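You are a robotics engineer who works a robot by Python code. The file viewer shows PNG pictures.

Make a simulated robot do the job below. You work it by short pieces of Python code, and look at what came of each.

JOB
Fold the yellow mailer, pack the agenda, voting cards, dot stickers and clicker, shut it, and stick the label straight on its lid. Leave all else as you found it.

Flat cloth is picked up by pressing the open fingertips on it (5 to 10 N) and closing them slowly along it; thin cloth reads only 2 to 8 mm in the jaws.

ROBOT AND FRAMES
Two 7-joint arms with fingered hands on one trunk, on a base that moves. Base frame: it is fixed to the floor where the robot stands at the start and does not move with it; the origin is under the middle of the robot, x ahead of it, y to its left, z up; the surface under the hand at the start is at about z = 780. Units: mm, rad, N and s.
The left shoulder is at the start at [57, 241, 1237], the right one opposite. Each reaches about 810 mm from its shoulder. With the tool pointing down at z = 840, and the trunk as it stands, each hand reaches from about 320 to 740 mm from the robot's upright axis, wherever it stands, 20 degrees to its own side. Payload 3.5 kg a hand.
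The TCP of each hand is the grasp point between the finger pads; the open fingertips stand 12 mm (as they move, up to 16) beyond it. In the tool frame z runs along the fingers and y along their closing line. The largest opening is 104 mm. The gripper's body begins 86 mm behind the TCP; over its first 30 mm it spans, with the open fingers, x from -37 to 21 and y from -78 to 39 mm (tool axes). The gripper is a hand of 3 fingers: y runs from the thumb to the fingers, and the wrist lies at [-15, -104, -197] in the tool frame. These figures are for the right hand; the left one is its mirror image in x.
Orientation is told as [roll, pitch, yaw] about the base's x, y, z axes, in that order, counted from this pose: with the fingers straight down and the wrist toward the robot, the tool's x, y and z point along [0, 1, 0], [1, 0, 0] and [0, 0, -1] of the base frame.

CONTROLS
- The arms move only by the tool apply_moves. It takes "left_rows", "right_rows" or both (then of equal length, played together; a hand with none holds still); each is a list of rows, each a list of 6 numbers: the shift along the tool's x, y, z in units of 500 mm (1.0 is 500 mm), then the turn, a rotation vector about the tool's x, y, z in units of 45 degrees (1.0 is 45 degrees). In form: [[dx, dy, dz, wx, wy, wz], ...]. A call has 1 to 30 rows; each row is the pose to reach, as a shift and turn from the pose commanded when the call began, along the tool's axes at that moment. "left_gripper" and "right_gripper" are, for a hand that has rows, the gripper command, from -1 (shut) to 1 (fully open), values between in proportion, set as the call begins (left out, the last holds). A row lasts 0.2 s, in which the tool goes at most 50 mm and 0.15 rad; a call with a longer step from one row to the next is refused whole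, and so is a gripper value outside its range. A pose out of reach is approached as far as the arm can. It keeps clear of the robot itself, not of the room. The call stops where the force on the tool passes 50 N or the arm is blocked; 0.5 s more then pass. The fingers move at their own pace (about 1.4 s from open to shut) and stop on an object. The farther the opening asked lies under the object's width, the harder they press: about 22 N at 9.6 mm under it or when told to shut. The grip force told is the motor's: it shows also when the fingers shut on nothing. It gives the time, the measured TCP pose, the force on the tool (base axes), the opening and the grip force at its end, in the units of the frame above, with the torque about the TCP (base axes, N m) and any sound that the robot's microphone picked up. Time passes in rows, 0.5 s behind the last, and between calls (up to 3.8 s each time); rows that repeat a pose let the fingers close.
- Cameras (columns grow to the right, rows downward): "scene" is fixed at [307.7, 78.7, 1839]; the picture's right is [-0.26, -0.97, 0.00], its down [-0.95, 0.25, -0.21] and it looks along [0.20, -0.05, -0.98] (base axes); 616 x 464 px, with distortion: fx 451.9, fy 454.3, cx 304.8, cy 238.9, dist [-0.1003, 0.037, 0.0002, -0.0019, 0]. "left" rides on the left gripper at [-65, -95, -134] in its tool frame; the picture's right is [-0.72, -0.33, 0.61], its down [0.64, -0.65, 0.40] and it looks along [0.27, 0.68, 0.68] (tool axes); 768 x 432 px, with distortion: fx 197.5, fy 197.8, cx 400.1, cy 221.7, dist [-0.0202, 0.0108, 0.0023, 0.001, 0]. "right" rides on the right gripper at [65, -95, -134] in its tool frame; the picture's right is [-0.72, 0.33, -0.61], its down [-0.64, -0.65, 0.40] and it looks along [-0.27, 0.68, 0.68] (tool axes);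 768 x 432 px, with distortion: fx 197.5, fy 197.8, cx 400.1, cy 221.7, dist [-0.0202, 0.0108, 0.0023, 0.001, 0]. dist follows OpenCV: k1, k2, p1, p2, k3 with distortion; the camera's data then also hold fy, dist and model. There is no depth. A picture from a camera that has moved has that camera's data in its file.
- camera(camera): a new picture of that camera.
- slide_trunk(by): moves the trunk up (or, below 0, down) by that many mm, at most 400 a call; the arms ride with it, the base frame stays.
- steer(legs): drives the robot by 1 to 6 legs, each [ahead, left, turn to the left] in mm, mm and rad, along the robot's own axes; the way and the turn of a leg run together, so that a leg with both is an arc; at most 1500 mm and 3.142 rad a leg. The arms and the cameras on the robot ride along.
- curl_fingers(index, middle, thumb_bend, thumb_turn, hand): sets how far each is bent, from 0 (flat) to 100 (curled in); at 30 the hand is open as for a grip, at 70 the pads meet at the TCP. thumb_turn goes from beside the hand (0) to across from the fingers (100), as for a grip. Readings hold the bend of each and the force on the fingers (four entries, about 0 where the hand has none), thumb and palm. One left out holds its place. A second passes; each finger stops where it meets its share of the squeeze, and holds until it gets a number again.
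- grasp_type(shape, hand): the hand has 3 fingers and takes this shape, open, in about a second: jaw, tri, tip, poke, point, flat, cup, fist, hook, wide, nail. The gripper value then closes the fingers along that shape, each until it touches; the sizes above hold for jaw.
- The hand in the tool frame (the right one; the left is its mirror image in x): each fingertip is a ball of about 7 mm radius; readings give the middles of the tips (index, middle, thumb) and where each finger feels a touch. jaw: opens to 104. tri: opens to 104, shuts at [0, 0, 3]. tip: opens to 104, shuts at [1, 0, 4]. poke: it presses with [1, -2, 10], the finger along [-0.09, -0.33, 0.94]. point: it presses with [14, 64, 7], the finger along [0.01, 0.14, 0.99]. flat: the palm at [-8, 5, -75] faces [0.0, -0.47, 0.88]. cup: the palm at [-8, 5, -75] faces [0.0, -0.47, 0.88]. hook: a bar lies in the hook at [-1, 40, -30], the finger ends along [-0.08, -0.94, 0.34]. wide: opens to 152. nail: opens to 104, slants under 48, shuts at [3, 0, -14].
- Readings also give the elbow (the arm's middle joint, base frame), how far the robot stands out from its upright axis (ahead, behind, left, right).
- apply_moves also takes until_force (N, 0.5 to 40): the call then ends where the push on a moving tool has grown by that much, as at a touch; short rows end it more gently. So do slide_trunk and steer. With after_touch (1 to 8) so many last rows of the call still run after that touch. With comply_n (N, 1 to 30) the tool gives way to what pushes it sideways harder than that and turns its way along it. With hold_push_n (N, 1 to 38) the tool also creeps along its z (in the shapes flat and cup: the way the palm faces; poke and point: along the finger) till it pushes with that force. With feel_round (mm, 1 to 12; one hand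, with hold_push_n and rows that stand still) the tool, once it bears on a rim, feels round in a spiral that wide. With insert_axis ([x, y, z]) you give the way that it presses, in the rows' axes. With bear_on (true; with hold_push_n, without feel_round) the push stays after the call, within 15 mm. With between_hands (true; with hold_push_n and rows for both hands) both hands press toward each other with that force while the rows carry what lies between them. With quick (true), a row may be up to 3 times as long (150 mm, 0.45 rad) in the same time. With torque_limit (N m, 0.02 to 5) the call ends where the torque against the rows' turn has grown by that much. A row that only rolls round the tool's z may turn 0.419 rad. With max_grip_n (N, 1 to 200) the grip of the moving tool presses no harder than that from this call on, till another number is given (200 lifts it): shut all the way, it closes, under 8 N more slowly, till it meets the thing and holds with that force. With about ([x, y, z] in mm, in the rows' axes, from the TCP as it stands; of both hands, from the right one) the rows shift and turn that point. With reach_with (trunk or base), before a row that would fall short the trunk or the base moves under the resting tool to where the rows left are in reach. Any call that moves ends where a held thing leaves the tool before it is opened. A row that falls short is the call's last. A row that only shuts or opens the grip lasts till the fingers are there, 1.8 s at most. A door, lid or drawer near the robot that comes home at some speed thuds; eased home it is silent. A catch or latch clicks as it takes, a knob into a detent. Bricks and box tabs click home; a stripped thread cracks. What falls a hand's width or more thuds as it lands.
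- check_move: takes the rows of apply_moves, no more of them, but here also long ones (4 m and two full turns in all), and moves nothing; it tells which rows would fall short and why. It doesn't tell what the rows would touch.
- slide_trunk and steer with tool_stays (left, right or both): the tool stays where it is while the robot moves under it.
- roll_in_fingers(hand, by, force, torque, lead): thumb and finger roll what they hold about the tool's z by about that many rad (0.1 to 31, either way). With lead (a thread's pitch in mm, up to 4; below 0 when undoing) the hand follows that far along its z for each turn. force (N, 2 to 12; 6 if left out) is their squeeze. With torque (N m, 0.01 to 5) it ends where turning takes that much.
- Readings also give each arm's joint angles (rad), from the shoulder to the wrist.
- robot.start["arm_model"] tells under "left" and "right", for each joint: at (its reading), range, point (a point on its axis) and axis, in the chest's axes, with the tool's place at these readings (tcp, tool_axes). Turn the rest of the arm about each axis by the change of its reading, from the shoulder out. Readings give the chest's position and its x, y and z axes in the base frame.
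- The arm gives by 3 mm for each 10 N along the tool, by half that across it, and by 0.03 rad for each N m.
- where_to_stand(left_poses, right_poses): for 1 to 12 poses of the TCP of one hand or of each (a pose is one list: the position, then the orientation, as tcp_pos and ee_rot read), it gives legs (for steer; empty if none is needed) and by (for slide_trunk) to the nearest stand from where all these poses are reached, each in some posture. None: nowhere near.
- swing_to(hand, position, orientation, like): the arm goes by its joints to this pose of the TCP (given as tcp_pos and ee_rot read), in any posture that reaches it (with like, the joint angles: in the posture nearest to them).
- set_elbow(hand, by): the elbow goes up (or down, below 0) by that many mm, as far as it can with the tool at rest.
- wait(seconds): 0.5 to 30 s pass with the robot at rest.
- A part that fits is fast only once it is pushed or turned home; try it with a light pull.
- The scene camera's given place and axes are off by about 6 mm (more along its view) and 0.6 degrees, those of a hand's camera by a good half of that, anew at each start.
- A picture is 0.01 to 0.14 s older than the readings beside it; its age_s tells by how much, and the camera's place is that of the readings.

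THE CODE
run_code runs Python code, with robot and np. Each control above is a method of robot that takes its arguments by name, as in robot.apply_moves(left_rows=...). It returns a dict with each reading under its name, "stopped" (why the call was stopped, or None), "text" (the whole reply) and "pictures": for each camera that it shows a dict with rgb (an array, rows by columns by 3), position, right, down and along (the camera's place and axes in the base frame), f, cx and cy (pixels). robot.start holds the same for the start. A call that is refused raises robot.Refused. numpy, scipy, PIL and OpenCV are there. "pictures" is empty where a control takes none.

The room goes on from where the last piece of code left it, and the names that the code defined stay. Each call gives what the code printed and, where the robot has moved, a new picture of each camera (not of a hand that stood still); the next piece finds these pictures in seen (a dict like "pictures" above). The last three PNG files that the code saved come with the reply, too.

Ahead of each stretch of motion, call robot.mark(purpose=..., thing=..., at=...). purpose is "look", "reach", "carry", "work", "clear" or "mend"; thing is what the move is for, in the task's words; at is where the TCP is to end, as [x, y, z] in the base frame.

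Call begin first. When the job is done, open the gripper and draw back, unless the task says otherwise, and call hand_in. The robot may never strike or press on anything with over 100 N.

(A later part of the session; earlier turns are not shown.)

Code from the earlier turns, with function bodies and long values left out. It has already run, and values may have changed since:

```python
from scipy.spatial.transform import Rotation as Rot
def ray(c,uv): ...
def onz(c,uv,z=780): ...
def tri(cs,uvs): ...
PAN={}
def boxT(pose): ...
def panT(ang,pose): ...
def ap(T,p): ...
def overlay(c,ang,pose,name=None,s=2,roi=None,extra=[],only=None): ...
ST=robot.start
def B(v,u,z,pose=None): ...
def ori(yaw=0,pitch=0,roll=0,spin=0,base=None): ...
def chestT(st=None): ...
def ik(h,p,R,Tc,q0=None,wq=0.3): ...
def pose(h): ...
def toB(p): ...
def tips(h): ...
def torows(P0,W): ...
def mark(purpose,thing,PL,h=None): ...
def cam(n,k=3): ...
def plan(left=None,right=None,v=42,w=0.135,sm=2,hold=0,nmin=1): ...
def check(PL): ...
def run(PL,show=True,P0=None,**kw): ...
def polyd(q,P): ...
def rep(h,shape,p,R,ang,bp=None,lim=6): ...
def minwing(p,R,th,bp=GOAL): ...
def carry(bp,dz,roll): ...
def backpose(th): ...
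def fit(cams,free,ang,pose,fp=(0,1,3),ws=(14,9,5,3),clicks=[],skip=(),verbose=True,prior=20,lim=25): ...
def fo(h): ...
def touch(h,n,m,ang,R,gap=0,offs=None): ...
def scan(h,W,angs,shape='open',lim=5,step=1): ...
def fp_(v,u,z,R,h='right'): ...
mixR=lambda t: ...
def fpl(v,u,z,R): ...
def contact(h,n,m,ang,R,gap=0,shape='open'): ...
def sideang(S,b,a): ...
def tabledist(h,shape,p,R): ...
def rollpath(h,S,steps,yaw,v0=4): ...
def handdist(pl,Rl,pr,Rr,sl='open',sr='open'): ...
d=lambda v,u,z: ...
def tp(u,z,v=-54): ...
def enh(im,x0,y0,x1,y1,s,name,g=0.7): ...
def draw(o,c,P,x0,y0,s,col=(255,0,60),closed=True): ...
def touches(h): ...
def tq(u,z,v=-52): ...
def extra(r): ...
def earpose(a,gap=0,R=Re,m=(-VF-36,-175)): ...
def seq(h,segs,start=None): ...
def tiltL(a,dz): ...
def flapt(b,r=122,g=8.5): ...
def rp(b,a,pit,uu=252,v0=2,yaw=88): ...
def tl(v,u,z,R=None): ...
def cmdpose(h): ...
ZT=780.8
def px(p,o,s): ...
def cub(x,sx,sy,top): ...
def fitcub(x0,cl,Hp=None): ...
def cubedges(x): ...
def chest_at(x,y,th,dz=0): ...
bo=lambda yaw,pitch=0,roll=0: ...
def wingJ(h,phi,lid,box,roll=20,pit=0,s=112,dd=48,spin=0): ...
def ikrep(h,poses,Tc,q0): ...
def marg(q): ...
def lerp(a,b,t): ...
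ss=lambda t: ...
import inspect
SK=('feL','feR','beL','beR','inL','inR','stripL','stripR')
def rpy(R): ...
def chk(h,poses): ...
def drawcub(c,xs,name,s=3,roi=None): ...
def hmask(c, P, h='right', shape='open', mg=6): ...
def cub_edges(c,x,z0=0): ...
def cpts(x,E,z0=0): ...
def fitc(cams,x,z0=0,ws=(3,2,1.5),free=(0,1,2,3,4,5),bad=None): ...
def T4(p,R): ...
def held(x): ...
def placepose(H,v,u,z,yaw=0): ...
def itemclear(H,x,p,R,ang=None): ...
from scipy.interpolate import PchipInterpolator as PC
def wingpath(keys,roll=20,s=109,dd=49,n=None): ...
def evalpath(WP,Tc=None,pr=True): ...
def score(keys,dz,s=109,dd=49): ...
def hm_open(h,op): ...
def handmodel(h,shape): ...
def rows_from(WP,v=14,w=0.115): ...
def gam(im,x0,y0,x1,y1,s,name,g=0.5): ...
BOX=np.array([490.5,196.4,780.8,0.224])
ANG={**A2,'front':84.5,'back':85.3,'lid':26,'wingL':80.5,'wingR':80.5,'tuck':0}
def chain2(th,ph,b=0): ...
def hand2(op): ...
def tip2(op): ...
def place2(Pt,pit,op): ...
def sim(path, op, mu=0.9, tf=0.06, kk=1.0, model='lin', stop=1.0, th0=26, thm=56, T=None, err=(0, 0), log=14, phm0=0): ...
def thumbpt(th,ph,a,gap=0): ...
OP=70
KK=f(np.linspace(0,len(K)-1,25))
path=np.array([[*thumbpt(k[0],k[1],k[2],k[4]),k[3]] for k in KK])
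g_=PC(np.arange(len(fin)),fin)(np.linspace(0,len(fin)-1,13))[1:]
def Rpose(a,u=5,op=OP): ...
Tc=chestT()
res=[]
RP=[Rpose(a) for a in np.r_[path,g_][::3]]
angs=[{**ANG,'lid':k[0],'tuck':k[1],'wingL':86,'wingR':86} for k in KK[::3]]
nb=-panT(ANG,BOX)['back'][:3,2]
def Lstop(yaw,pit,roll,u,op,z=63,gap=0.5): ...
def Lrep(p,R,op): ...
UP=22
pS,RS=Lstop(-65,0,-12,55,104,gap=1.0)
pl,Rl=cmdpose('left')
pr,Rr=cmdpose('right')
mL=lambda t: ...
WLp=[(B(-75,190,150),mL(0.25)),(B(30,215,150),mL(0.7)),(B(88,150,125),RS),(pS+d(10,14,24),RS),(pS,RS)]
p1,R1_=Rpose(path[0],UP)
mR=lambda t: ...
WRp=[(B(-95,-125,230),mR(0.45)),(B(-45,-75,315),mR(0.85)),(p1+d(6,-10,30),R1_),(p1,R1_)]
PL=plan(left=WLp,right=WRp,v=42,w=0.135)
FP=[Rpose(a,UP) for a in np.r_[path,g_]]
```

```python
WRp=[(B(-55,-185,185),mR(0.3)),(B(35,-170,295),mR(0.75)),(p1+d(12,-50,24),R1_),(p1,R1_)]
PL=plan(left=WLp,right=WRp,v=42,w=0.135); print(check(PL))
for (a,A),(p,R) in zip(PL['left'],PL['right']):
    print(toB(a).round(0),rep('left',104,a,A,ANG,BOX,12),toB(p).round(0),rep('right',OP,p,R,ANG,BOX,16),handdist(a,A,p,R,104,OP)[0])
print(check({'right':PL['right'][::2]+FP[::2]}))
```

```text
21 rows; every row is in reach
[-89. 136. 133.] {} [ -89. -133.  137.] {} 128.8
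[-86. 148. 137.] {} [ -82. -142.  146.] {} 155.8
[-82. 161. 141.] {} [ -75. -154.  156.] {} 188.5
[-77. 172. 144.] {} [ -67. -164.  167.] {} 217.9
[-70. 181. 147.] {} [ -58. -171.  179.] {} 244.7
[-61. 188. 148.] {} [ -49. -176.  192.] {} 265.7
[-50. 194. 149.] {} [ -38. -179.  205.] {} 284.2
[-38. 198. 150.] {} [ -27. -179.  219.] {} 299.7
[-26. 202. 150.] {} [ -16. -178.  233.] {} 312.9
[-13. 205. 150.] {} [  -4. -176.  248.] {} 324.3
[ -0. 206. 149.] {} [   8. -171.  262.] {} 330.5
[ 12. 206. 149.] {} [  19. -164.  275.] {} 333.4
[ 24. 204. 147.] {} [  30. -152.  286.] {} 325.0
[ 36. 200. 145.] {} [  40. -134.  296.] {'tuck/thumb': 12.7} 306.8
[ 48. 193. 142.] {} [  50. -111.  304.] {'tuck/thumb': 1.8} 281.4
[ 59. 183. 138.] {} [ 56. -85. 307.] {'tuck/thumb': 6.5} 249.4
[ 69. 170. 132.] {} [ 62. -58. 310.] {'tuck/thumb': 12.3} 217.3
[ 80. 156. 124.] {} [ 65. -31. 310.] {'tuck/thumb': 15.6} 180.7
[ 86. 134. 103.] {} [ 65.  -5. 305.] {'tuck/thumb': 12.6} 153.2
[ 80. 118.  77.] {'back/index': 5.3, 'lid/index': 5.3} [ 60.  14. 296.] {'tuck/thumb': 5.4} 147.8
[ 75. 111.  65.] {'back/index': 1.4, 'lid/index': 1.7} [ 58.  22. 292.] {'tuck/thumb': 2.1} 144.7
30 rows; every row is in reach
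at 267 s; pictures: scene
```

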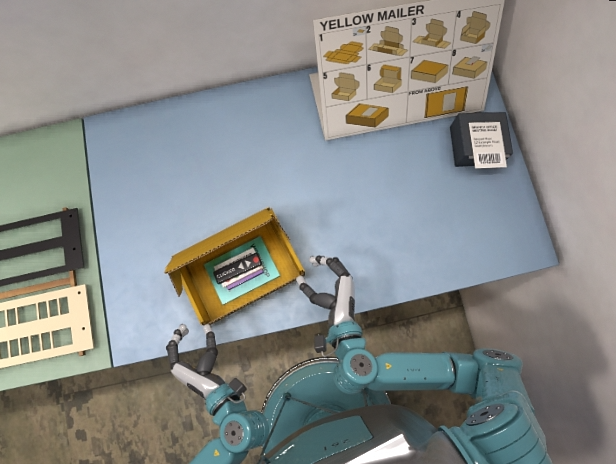

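```python
WRp=[(B(-55,-185,185),mR(0.3)),(B(55,-175,305),mR(0.78)),(p1+d(16,-50,28),R1_),(p1+d(2,0,1),R1_)]
PL=plan(left=WLp,right=WRp,v=42,w=0.135); c_=check(PL); print(c_)
mn=min(min([99]+list(rep('right',OP,p,R,ANG,BOX,30).values())) for p,R in PL['right'][:-3]); print(mn)
if 'every row' in c_ and mn>11:
    mark('reach','yellow mailer',PL,'right')
    r=run(PL,left_gripper=1,right_gripper=2*OP/152-1)
    for h in PL: print(h,(pose(h)[0]-PL[h][-1][0]).round(1),ST[h+'_fingertips'],[toB(t).round(1).tolist() for t in tips(h)])
    S1,R1,L1=cam('scene',4),cam('right',4),cam('left',4)
    a_,p_=fit([S1,R1,L1],['lid','tuck','wingL','wingR'],ANG,BOX,skip=SK)
```

```text
21 rows; every row is in reach
16.5
t 272.2 stopped: None {}
  l box [ 76.6 109.1  67.6] rot [-0.21 -0.   -0.91] F [0.6, -0.3, -0.6] T [-0.01, -0.03, 0.0] open 99.0 grip 0.0 ff [0.1, 0.1, 0.0, 0.1, 0.0, 0.0] q [ 1.62  0.27 -2.3   0.82 -0.22  0.75  1.97]
  r box [ 61.4  23.8 291.9] rot [-0.   -0.31  0.23] F [-0.2, -0.3, -0.6] T [0.0, 0.02, 0.05] open 72.5 grip 0.1 ff [0.0, 0.0, 0.0, 0.0, 0.1, 0.0] q [ 1.34  0.12 -1.13  1.7   0.3  -1.68  1.13]
left [ 2.1 -1.7  2.2] [[-5.5, 58.1, 3.3], [10.6, 59.2, 3.8], [-0.7, -59.4, 1.8]] [[95.6, 53.9, 65.6], [110.2, 59.5, 61.8], [50.5, 162.5, 65.9]]
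right [ 0.7  2.  -0.9] [[5.8, 41.6, 5.5], [-11.4, 42.1, 4.1], [-0.2, -44.3, 2.9]] [[102.7, 29.7, 299.4], [102.8, 12.5, 301.0], [20.1, 23.4, 275.5]]
n [94, 26, 88] med 0.36 pose [490.76 200.06 780.8    0.21   0.     0.  ] {'lid': (27.7, 0.2), 'tuck': (-0.7, 0.9), 'wingL': (85.6, 0.3), 'wingR': (76.5, 0.7)}
at 272 s; pictures: scene, right, left
```

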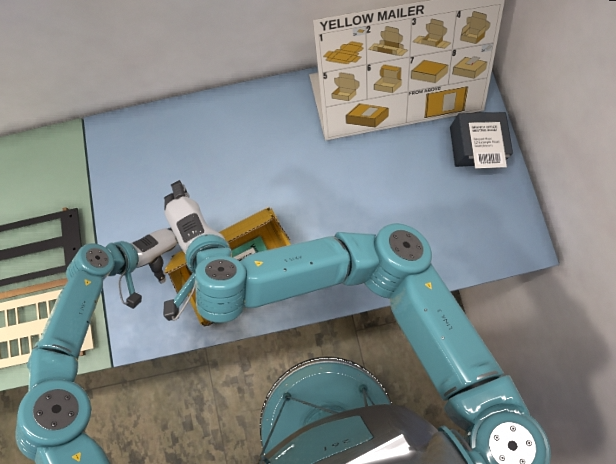

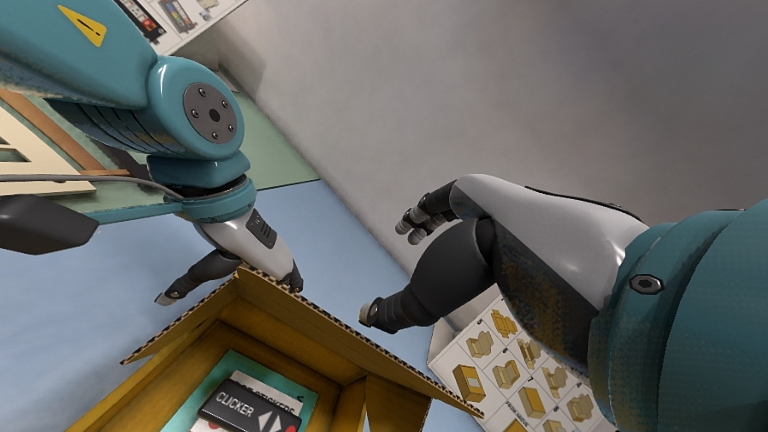

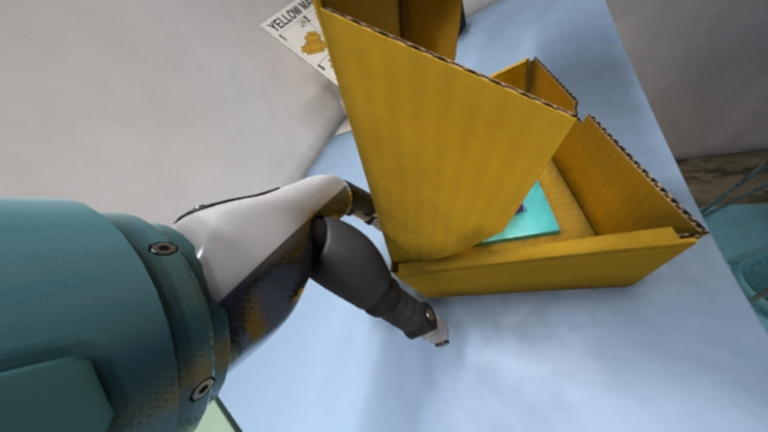

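```python
overlay(L1,ANG,BOX,'a.png',3,(300,0,740,330)); overlay(R1,ANG,BOX,'b.png',3,(100,230,520,432)); overlay(S1,ANG,BOX,'c.png',5,(130,170,330,350))
print(toB(L1['position']),toB(R1['position']))
```

```text
[  6.79 181.47 210.27] [-63.54  86.23 389.43]
at 272 s; pictures: a.png, b.png, c.png
```

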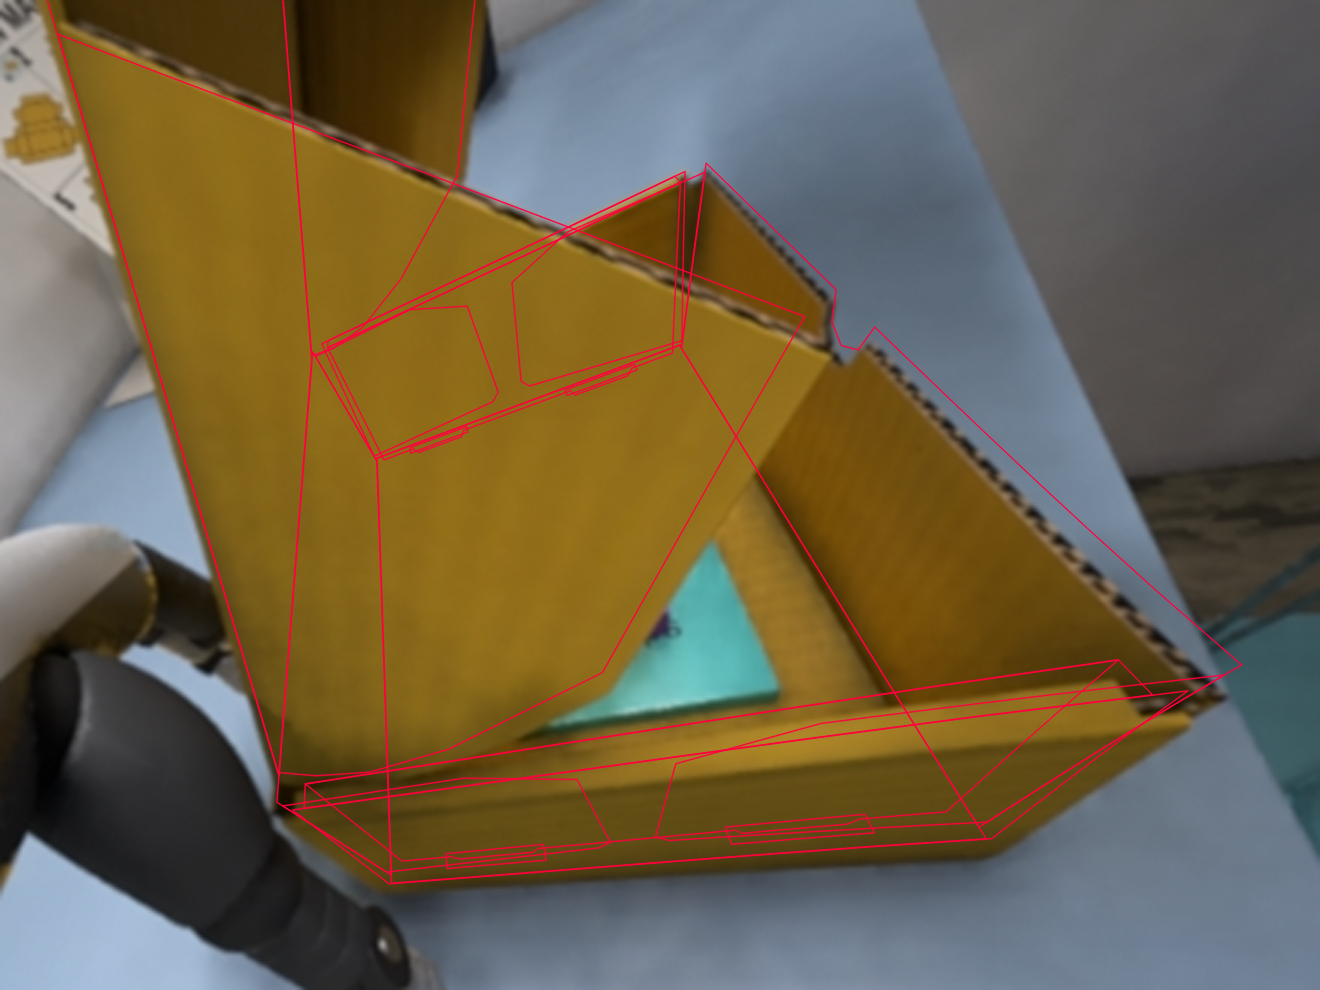

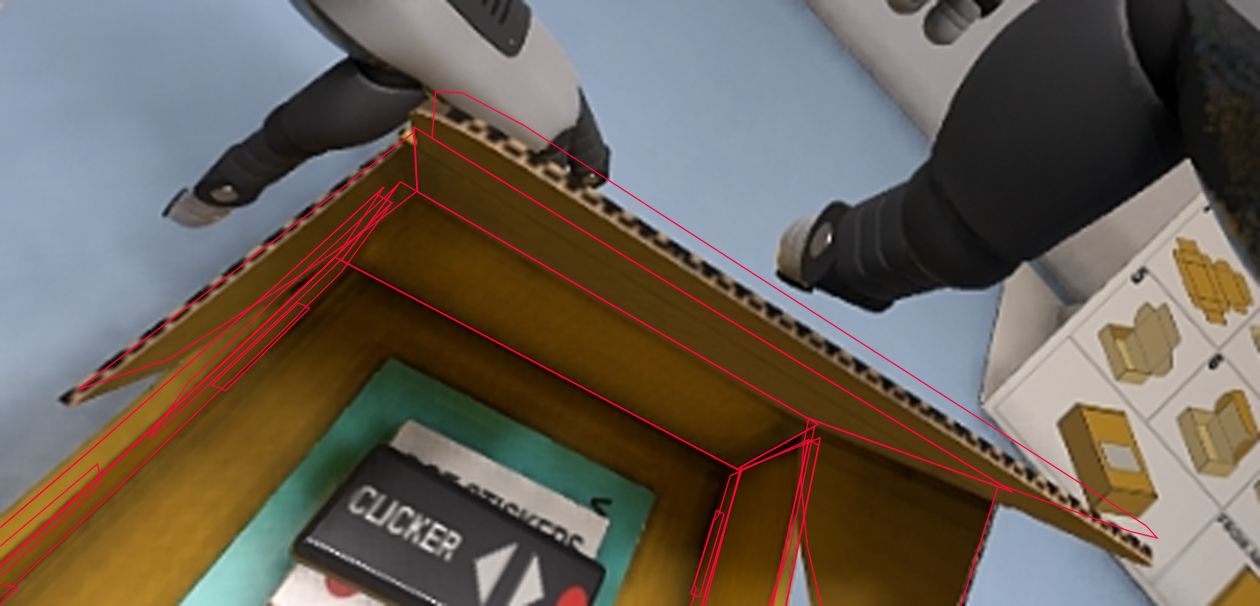

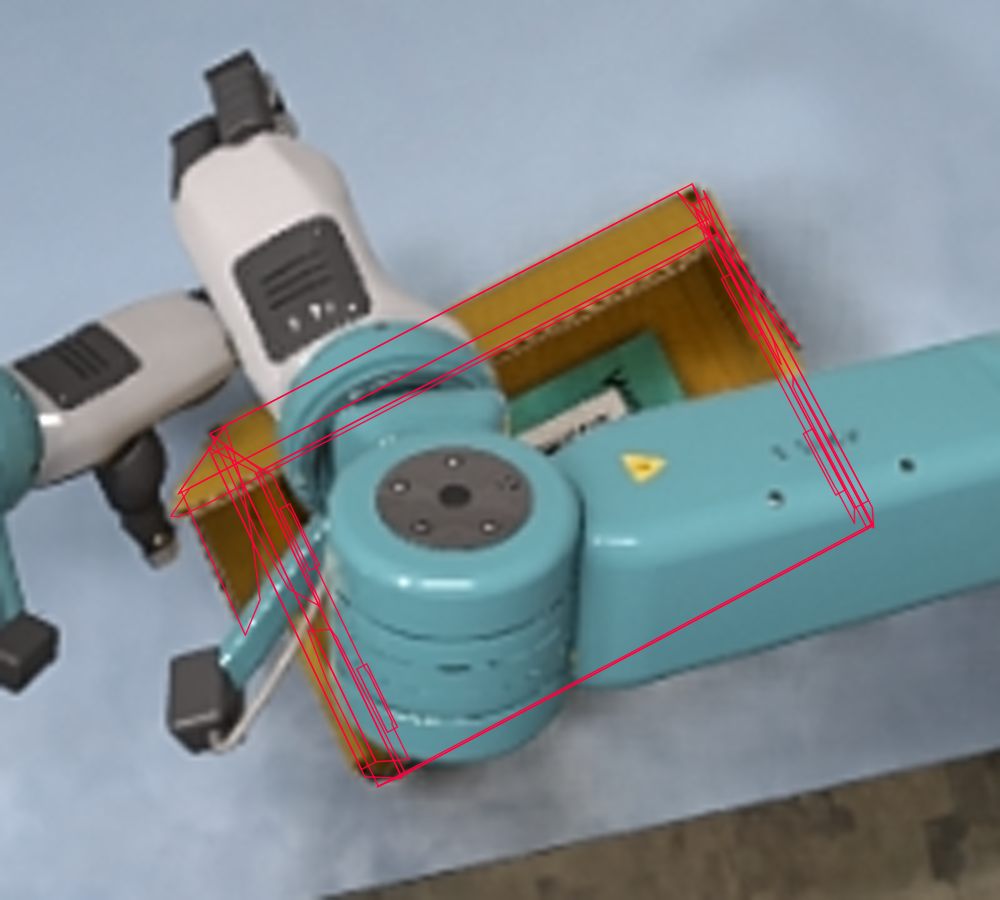

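```python
aS,pS_=fit([S1,R1],['lid','tuck','wingL','wingR'],{**ANG,'lid':28},BOX,skip=SK)
aL,pL_=fit([L1],['wingL','front'],{**ANG,'lid':aS['lid'],'tuck':aS['tuck']},BOX,fp=(0,1,2,3,4,5),skip=SK+('tuck',))
overlay(L1,aL,pL_,'a.png',3,(300,0,740,330)); overlay(R1,aS,pS_,'b.png',3,(100,230,520,432))
print(ap(np.linalg.inv(boxT(pL_)),tips('left')), toB(tips('left')[0]))
```

```text
n [98, 37] med 0.28 pose [490.2  198.12 780.8    0.2    0.     0.  ] {'lid': (27.0, 0.2), 'tuck': (0.7, 0.7), 'wingL': (83.9, 0.5), 'wingR': (78.2, 0.7)}
n [138] med 0.19 pose [490.03 199.96 780.66   0.21  -0.01  -0.  ] {'wingL': (94.5, 6.4), 'front': (87.7, 0.3)}
[[ 94.77  50.72  66.1 ]
 [109.37  56.5   62.34]
 [ 48.63 158.89  67.37]] [95.58 53.89 65.56]
at 272 s; pictures: a.png, b.png
```

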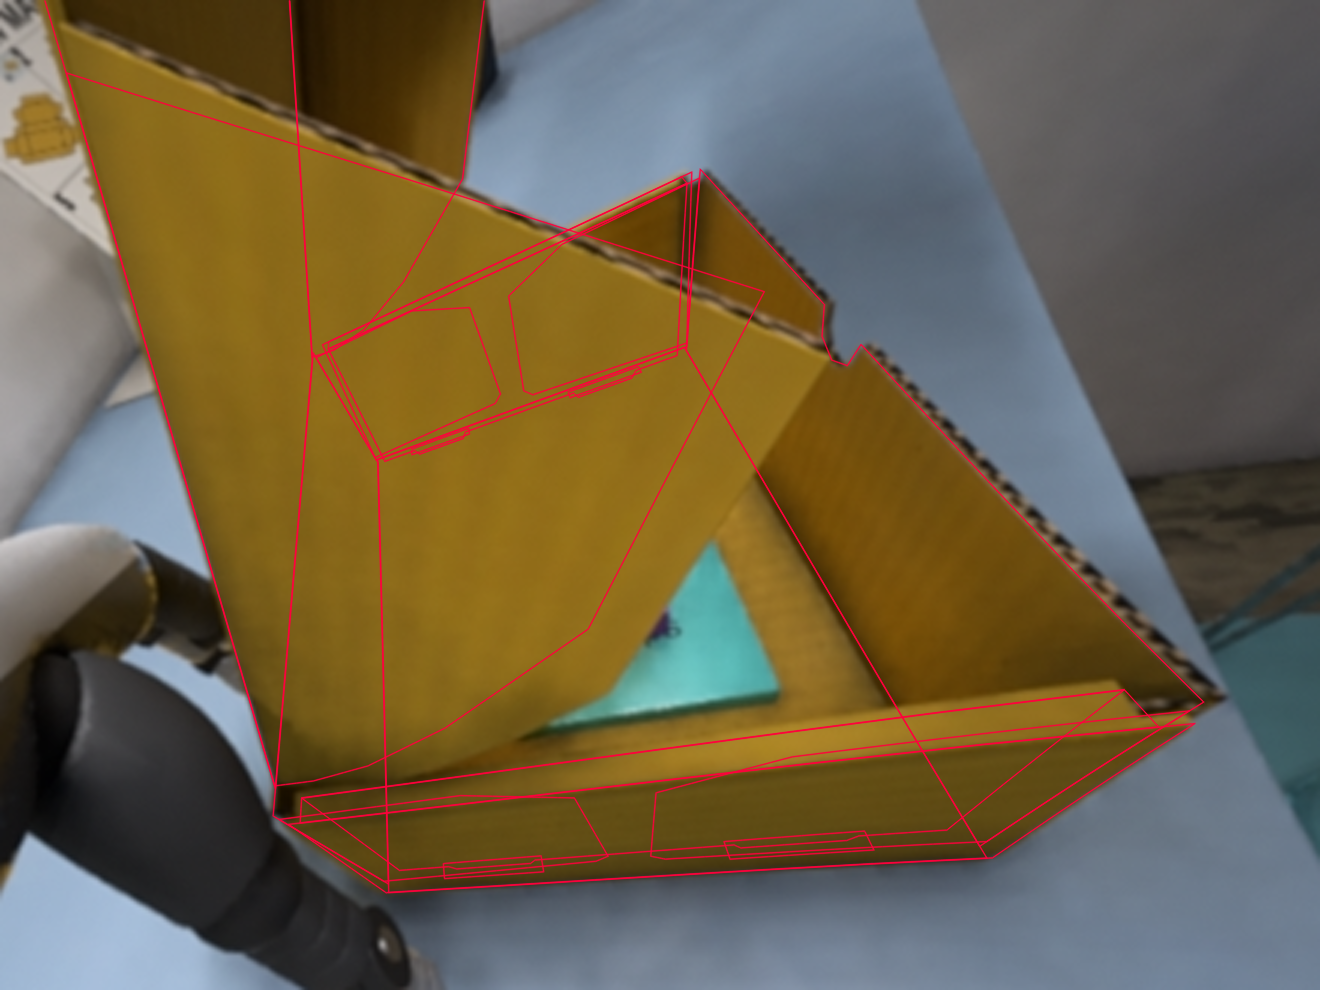

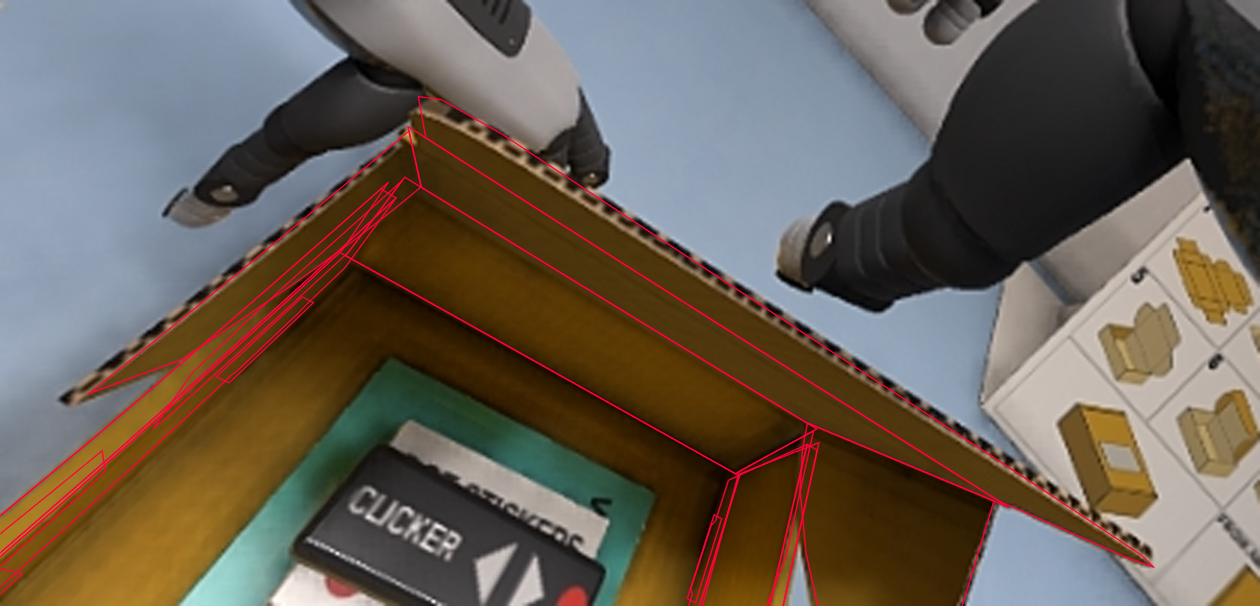

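```python
K=np.array([(27,0,58,18,2),(42,7,57.5,16,-0.3),(60,21,55,18,-0.6),(68,50,51,28,-1.2),(67,82,47.5,40,-1.9),(66,101,45.5,46,-2.3),(75,100,45.5,44,-2.3)],float)
f=PC(np.arange(len(K)),K); KK=f(np.linspace(0,len(K)-1,61)); path=np.array([[*thumbpt(k[0],k[1],k[2],k[4]),k[3]] for k in KK]); path[:,0]+=2*np.clip((np.arange(61)-28)/10,0,1)
W=[Rpose(a,UP) for a in path[1:33]]
PL=plan(right=W,v=17,w=0.09,sm=0); print(check(PL),KK[32])
mark('work','yellow mailer',PL)
r=run(PL)
print([toB(t).round(1).tolist() for t in tips('right')],path[32],ST.get('right_touch'),ST.get('left_touch'))
S1,R1,L1=cam('scene',4),cam('right',4),cam('left',4)
a_,p_=fit([S1,R1],['lid','tuck'],{**ANG,'lid':68,'tuck':52,'wingL':89,'wingR':89},BOX,skip=SK+('wingL','wingR'))
overlay(L1,{**a_,'front':86},pL_,'a.png',3,(300,0,740,330)); overlay(R1,a_,p_,'b.png',2,(0,100,520,432));
```

```text
14 rows; every row is in reach [67.93 56.46 50.24 30.39 -1.34]
t 275.6 stopped: None {}
  l box [ 76.5 108.9  67.8] rot [-0.21 -0.   -0.91] F [0.2, -0.5, -0.1] T [-0.02, 0.02, -0.02] open 99.0 grip 0.0 ff [0.0, 0.1, 0.0, 0.0, 0.0, 0.0] q [ 1.63  0.28 -2.3   0.83 -0.22  0.75  1.97]
  r box [-63.   22.5 149.2] rot [ 0.   -0.53  0.22] F [0.3, 0.8, 1.6] T [0.0, 0.02, 0.02] open 65.9 grip 0.1 ff [0.0, 0.0, 0.0, 0.0, 2.5, 0.0] q [ 1.02  0.23 -1.6   2.06 -0.29 -1.79  1.51]
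[[-32.8, 28.7, 160.8], [-29.5, 11.2, 164.8], [-90.9, 22.7, 127.5]] [-97.36 126.35  30.39] [None, None, [3.7, -40.7, 13.7]] [[-5.2, 2.4, 6.4], [9.3, 1.2, 7.7], [-0.1, -8.4, -11.6]]
n [137, 100] med 0.45 pose [487.42 196.72 780.8    0.21   0.     0.  ] {'lid': (68.3, 0.1), 'tuck': (47.6, 4.3)}
at 276 s; pictures: scene, right, a.png, b.png
```

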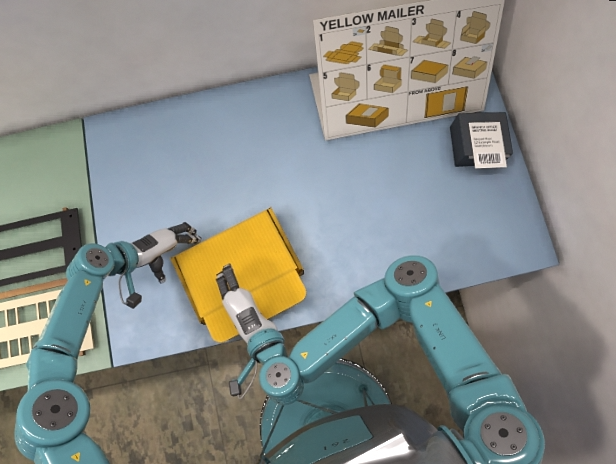

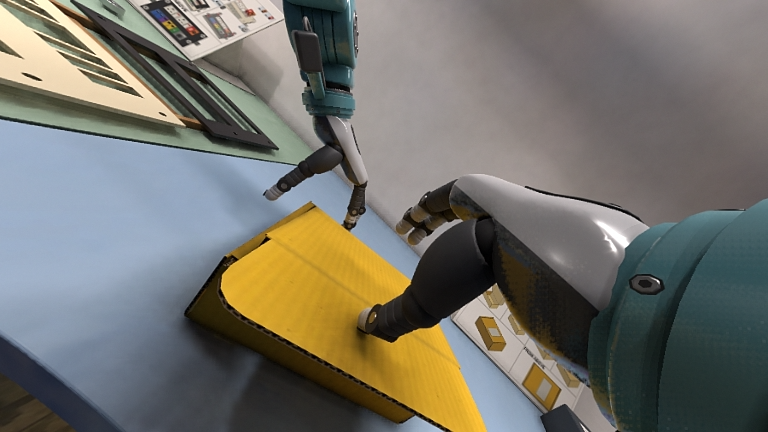

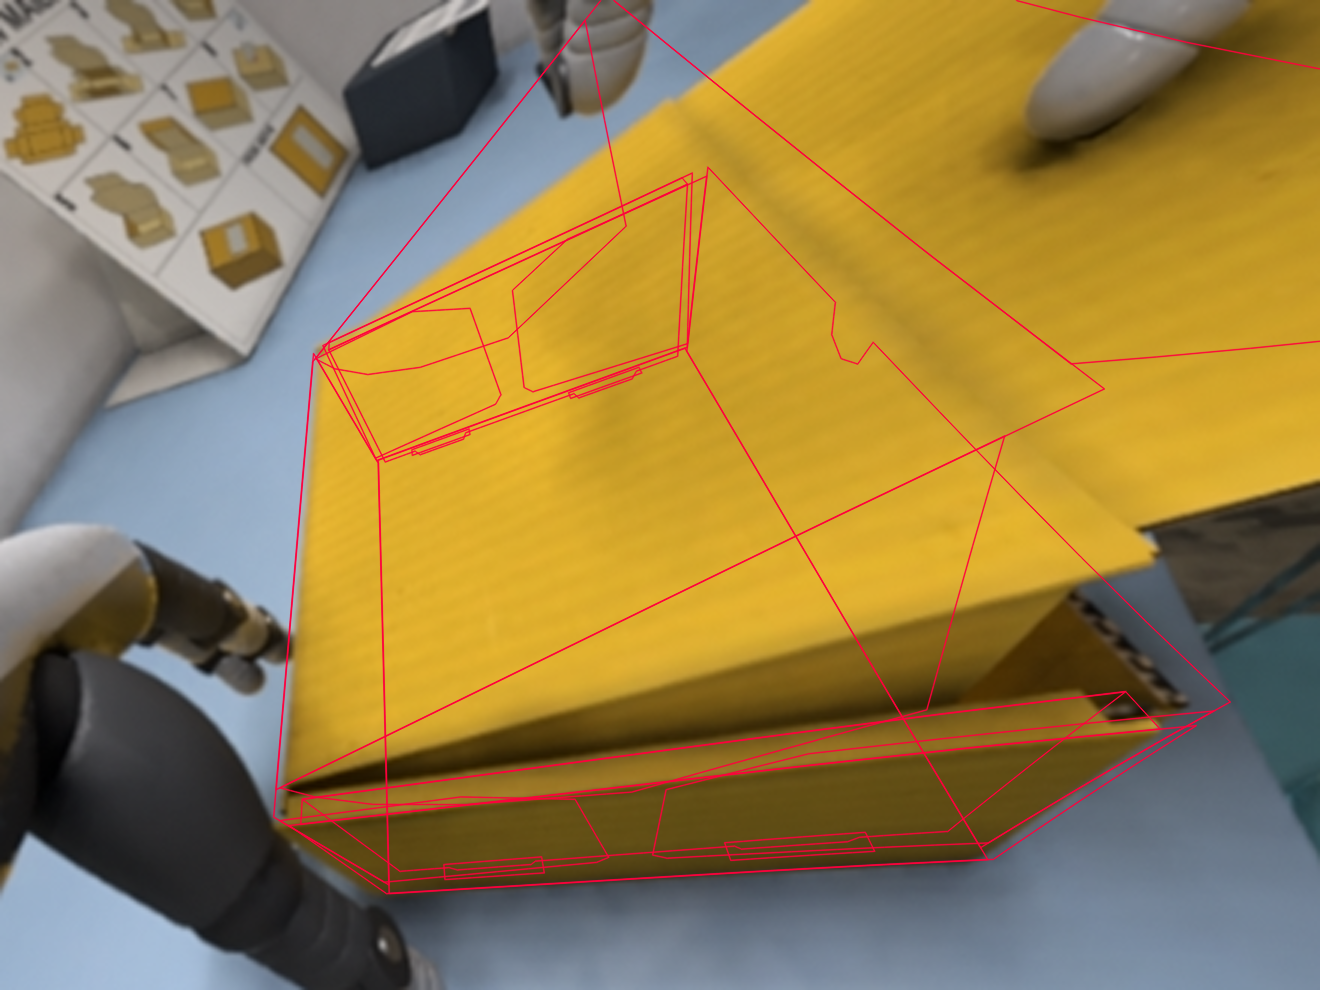

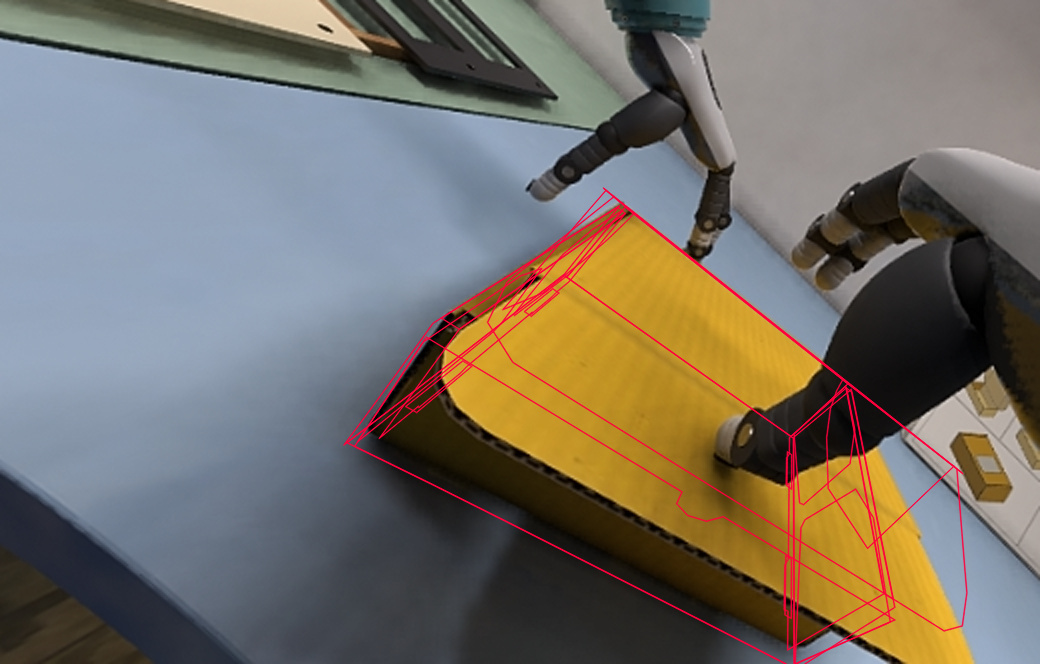

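```python
S1,R1,L1=cam('scene',6),cam('right',6),cam('left',6)
SK2=SK+('wingL','wingR','floor')
for l,t in((80,10),(76,16)):
    a_,p_=fit([S1,R1],['lid','tuck','front','back'],{**ANG,'lid':l,'tuck':t,'wingL':89,'wingR':89,'front':86},BOX,skip=SK2,ws=(9,5,3))
a2,p2=fit([L1],['lid','tuck','front'],a_,pL_,fp=(0,1,3),skip=SK2,ws=(12,9,5,3))
overlay(L1,a2,p2,'a.png',2,(250,0,768,330),only=('lid','tuck','sideL','stripL','front')); overlay(R1,a_,p_,'b.png',3,(150,170,520,432),only=('lid','tuck','sideL','stripL','front')); overlay(S1,a_,p_,'c.png',5,(130,170,330,360),only=('lid','tuck','sideL','stripL','sideR','stripR','front','back'));
```

```text
n [150, 103] med 0.43 pose [495.14 198.49 780.8    0.21   0.     0.  ] {'lid': (76.7, 0.4), 'tuck': (6.6, 0.7), 'front': (82.8, 1.0), 'back': (91.0, 0.3)}
n [150, 101] med 0.44 pose [495.17 198.54 780.8    0.21   0.     0.  ] {'lid': (76.2, 0.4), 'tuck': (7.9, 0.9), 'front': (82.5, 1.5), 'back': (91.1, 0.3)}
n [137] med 0.14 pose [494.25 201.12 780.66   0.21  -0.01  -0.  ] {'lid': (77.1, 0.1), 'tuck': (0.0, 1.2), 'front': (82.7, 1.1)}
at 276 s; pictures: a.png, b.png, c.png
```

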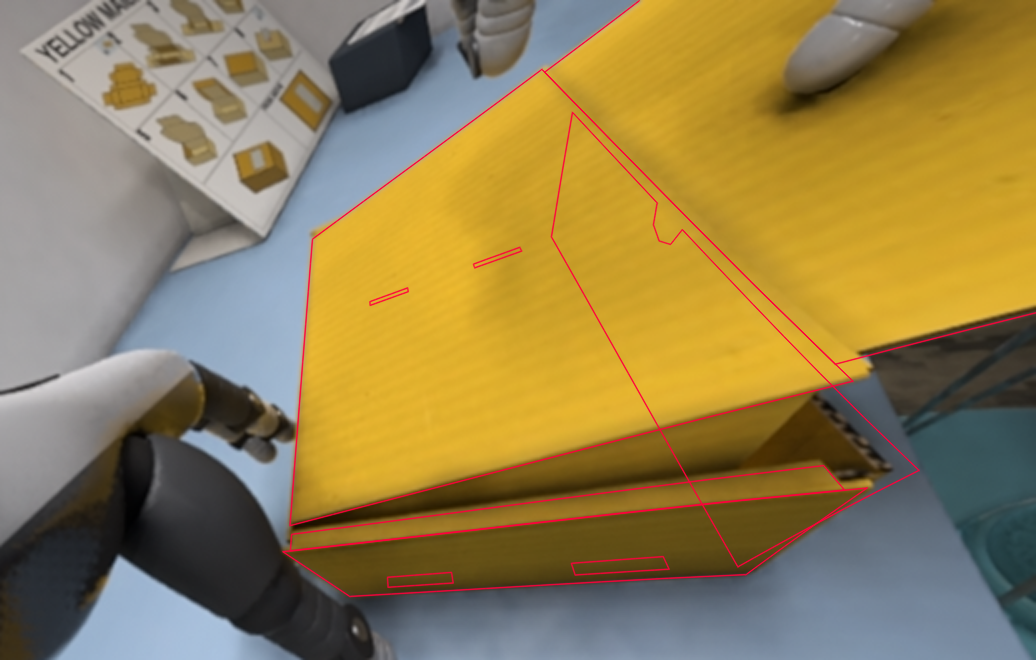

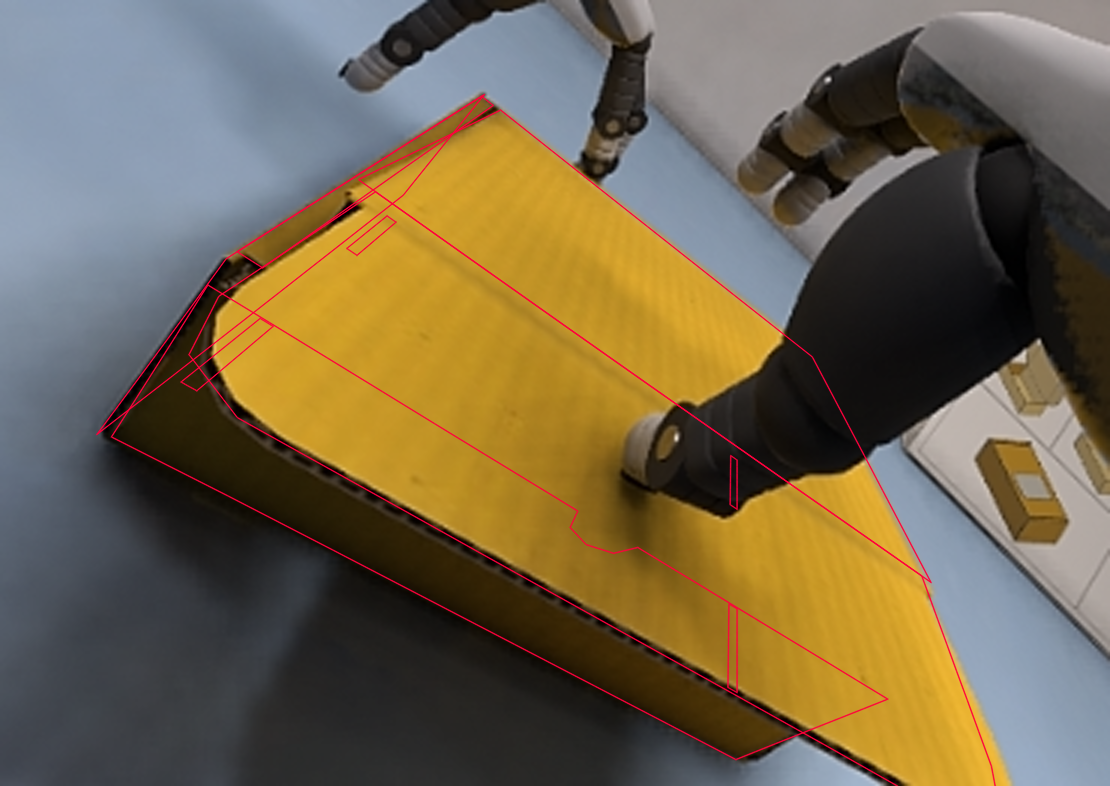

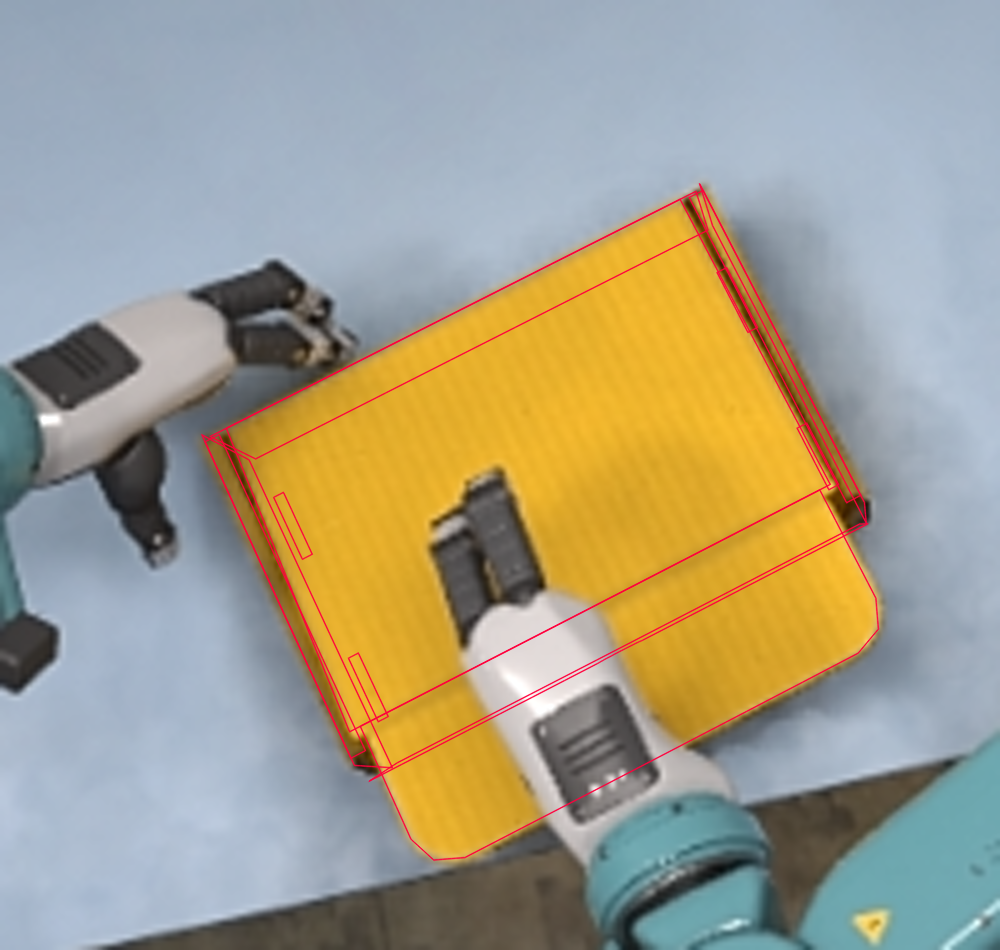

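```python
gam(L1['rgb'],640,150,720,260,10,'a.png',0.7); gam(L1['rgb'],370,230,450,310,10,'b.png',0.7); gam(R1['rgb'],200,200,330,330,8,'c.png',0.6)
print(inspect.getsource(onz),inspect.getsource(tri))
```

```text
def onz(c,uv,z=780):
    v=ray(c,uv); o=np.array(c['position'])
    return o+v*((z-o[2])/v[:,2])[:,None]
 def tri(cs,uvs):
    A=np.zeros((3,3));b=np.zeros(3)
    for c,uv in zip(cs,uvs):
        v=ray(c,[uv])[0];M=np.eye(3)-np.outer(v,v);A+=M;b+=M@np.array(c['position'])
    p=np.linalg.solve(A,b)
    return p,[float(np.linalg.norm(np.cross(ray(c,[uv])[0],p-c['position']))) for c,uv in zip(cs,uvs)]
at 276 s; pictures: a.png, b.png, c.png
```

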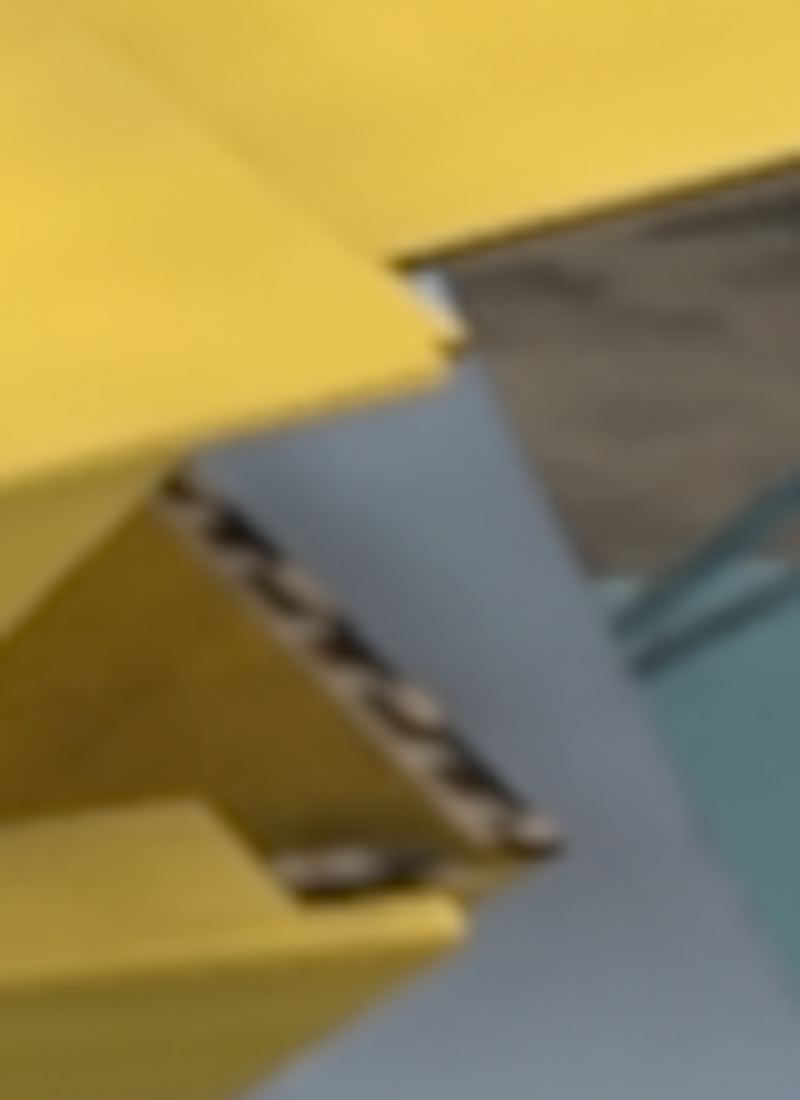

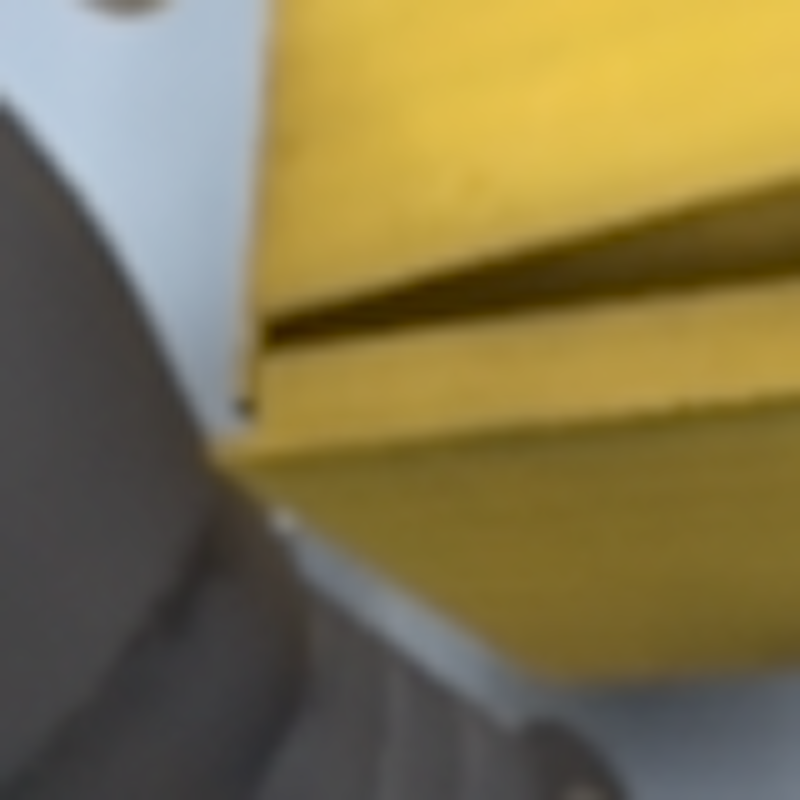

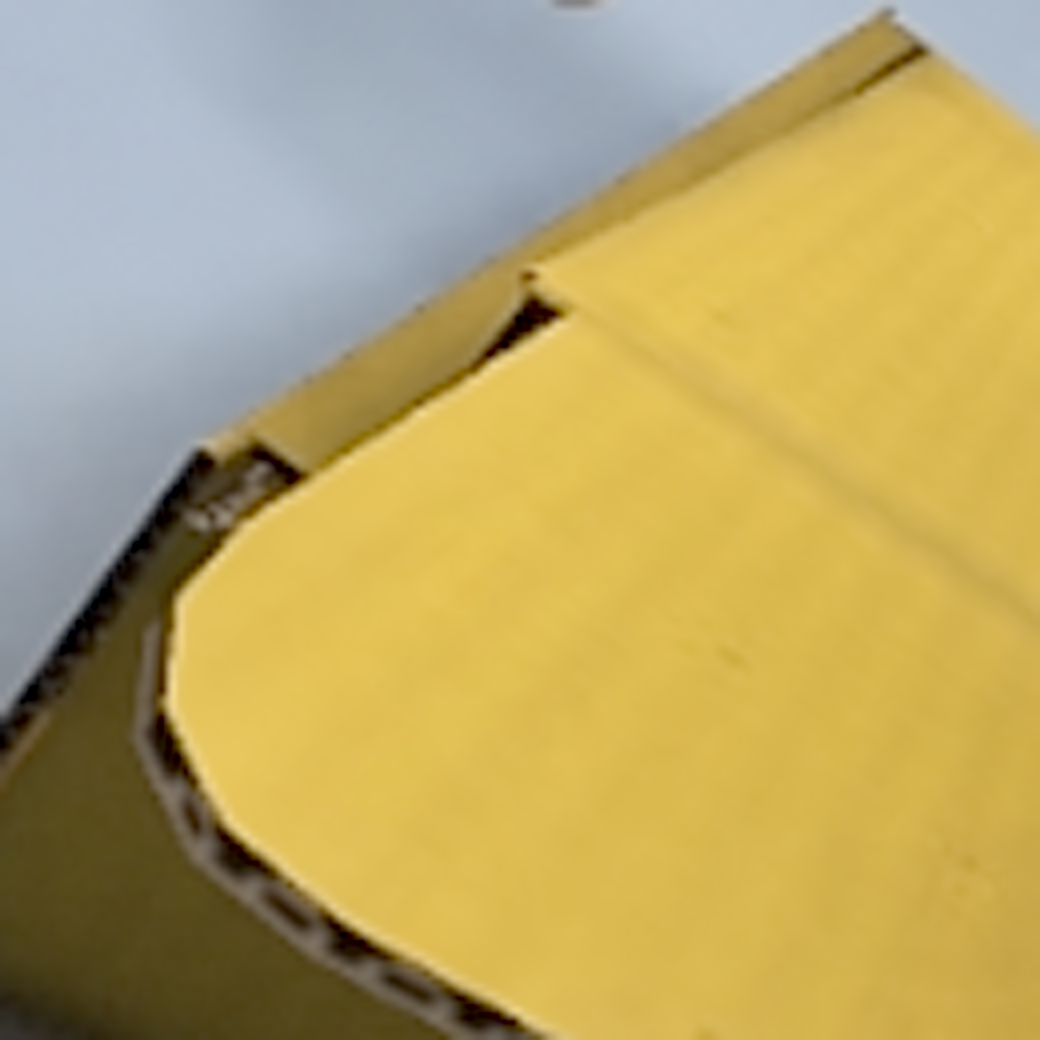

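```python
def onu(c,uv,u,pose):
    Ti=np.linalg.inv(boxT(pose)); o=ap(Ti,c['position']); v=Ti[:3,:3]@ray(c,[np.array(uv)-0.5])[0]; return o+v*(u-o[1])/v[1]
for nm,uv,u in(('junction',(679,176.5),107),('corner',(684.5,185),112),('hinge',(396,262),113),('sidefront',(686,242),125.5),('sideback',(391,275.5),125.5),('frontwall',(696,235),120.5),('tuckedge',(720,166),107)):
    print(nm,onu(L1,uv,u,p2).round(1))
for nm,a,b in(('junction',(679,176.5),(271.25,239.4)),('corner',(684.5,185),(266.3,233.8)),('hinge',(396,262),(316.3,206.5)),('sidefront',(686,242),(225.6,256.3))):
    P,e=tri([L1,R1],[np.array(a)-.5,np.array(b)-.5]); print(nm,ap(np.linalg.inv(boxT(p_)),P).round(1),np.round(e,1))
for nm,uv,u in(('junction',(271.25,239.4),107),('tipcorner',(228.5,302),90)): print('R',nm,onu(R1,uv,u,p_).round(1))
print(p_,p2,ap(np.linalg.inv(boxT(p_)),tips('right')),ap(np.linalg.inv(boxT(p2)),tips('left')))
```

```text
junction [-73.8 107.  110.1]
corner [-72.4 112.  110.8]
hinge [ 75.3 113.   79.6]
sidefront [-76.4 125.5  84.9]
sideback [ 76.4 125.5  83.7]
frontwall [-83.9 120.5  79.7]
tuckedge [-82.8 107.  111.7]
junction [-75.5 107.5 106.8] [1.5 1.5]
corner [-74.2 112.8 107.4] [1.3 1.3]
hinge [ 77.4 113.7  75.5] [1.1 1.1]
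sidefront [-80.8 124.4  76.1] [1.6 1.6]
R junction [-70.7 107.  103.8]
R tipcorner [-155.    90.   141.4]
[495.17 198.54 780.8    0.21   0.     0.  ] [494.25 201.12 780.66   0.21  -0.01  -0.  ] [[-38.16  27.2  160.8 ]
 [-34.6    9.73 164.76]
 [-96.11  20.54 127.51]] [[ 90.27  50.43  66.29]
 [104.86  56.23  62.54]
 [ 43.96 158.53  67.56]]
at 276 s; pictures: none, as the robot has not moved
```

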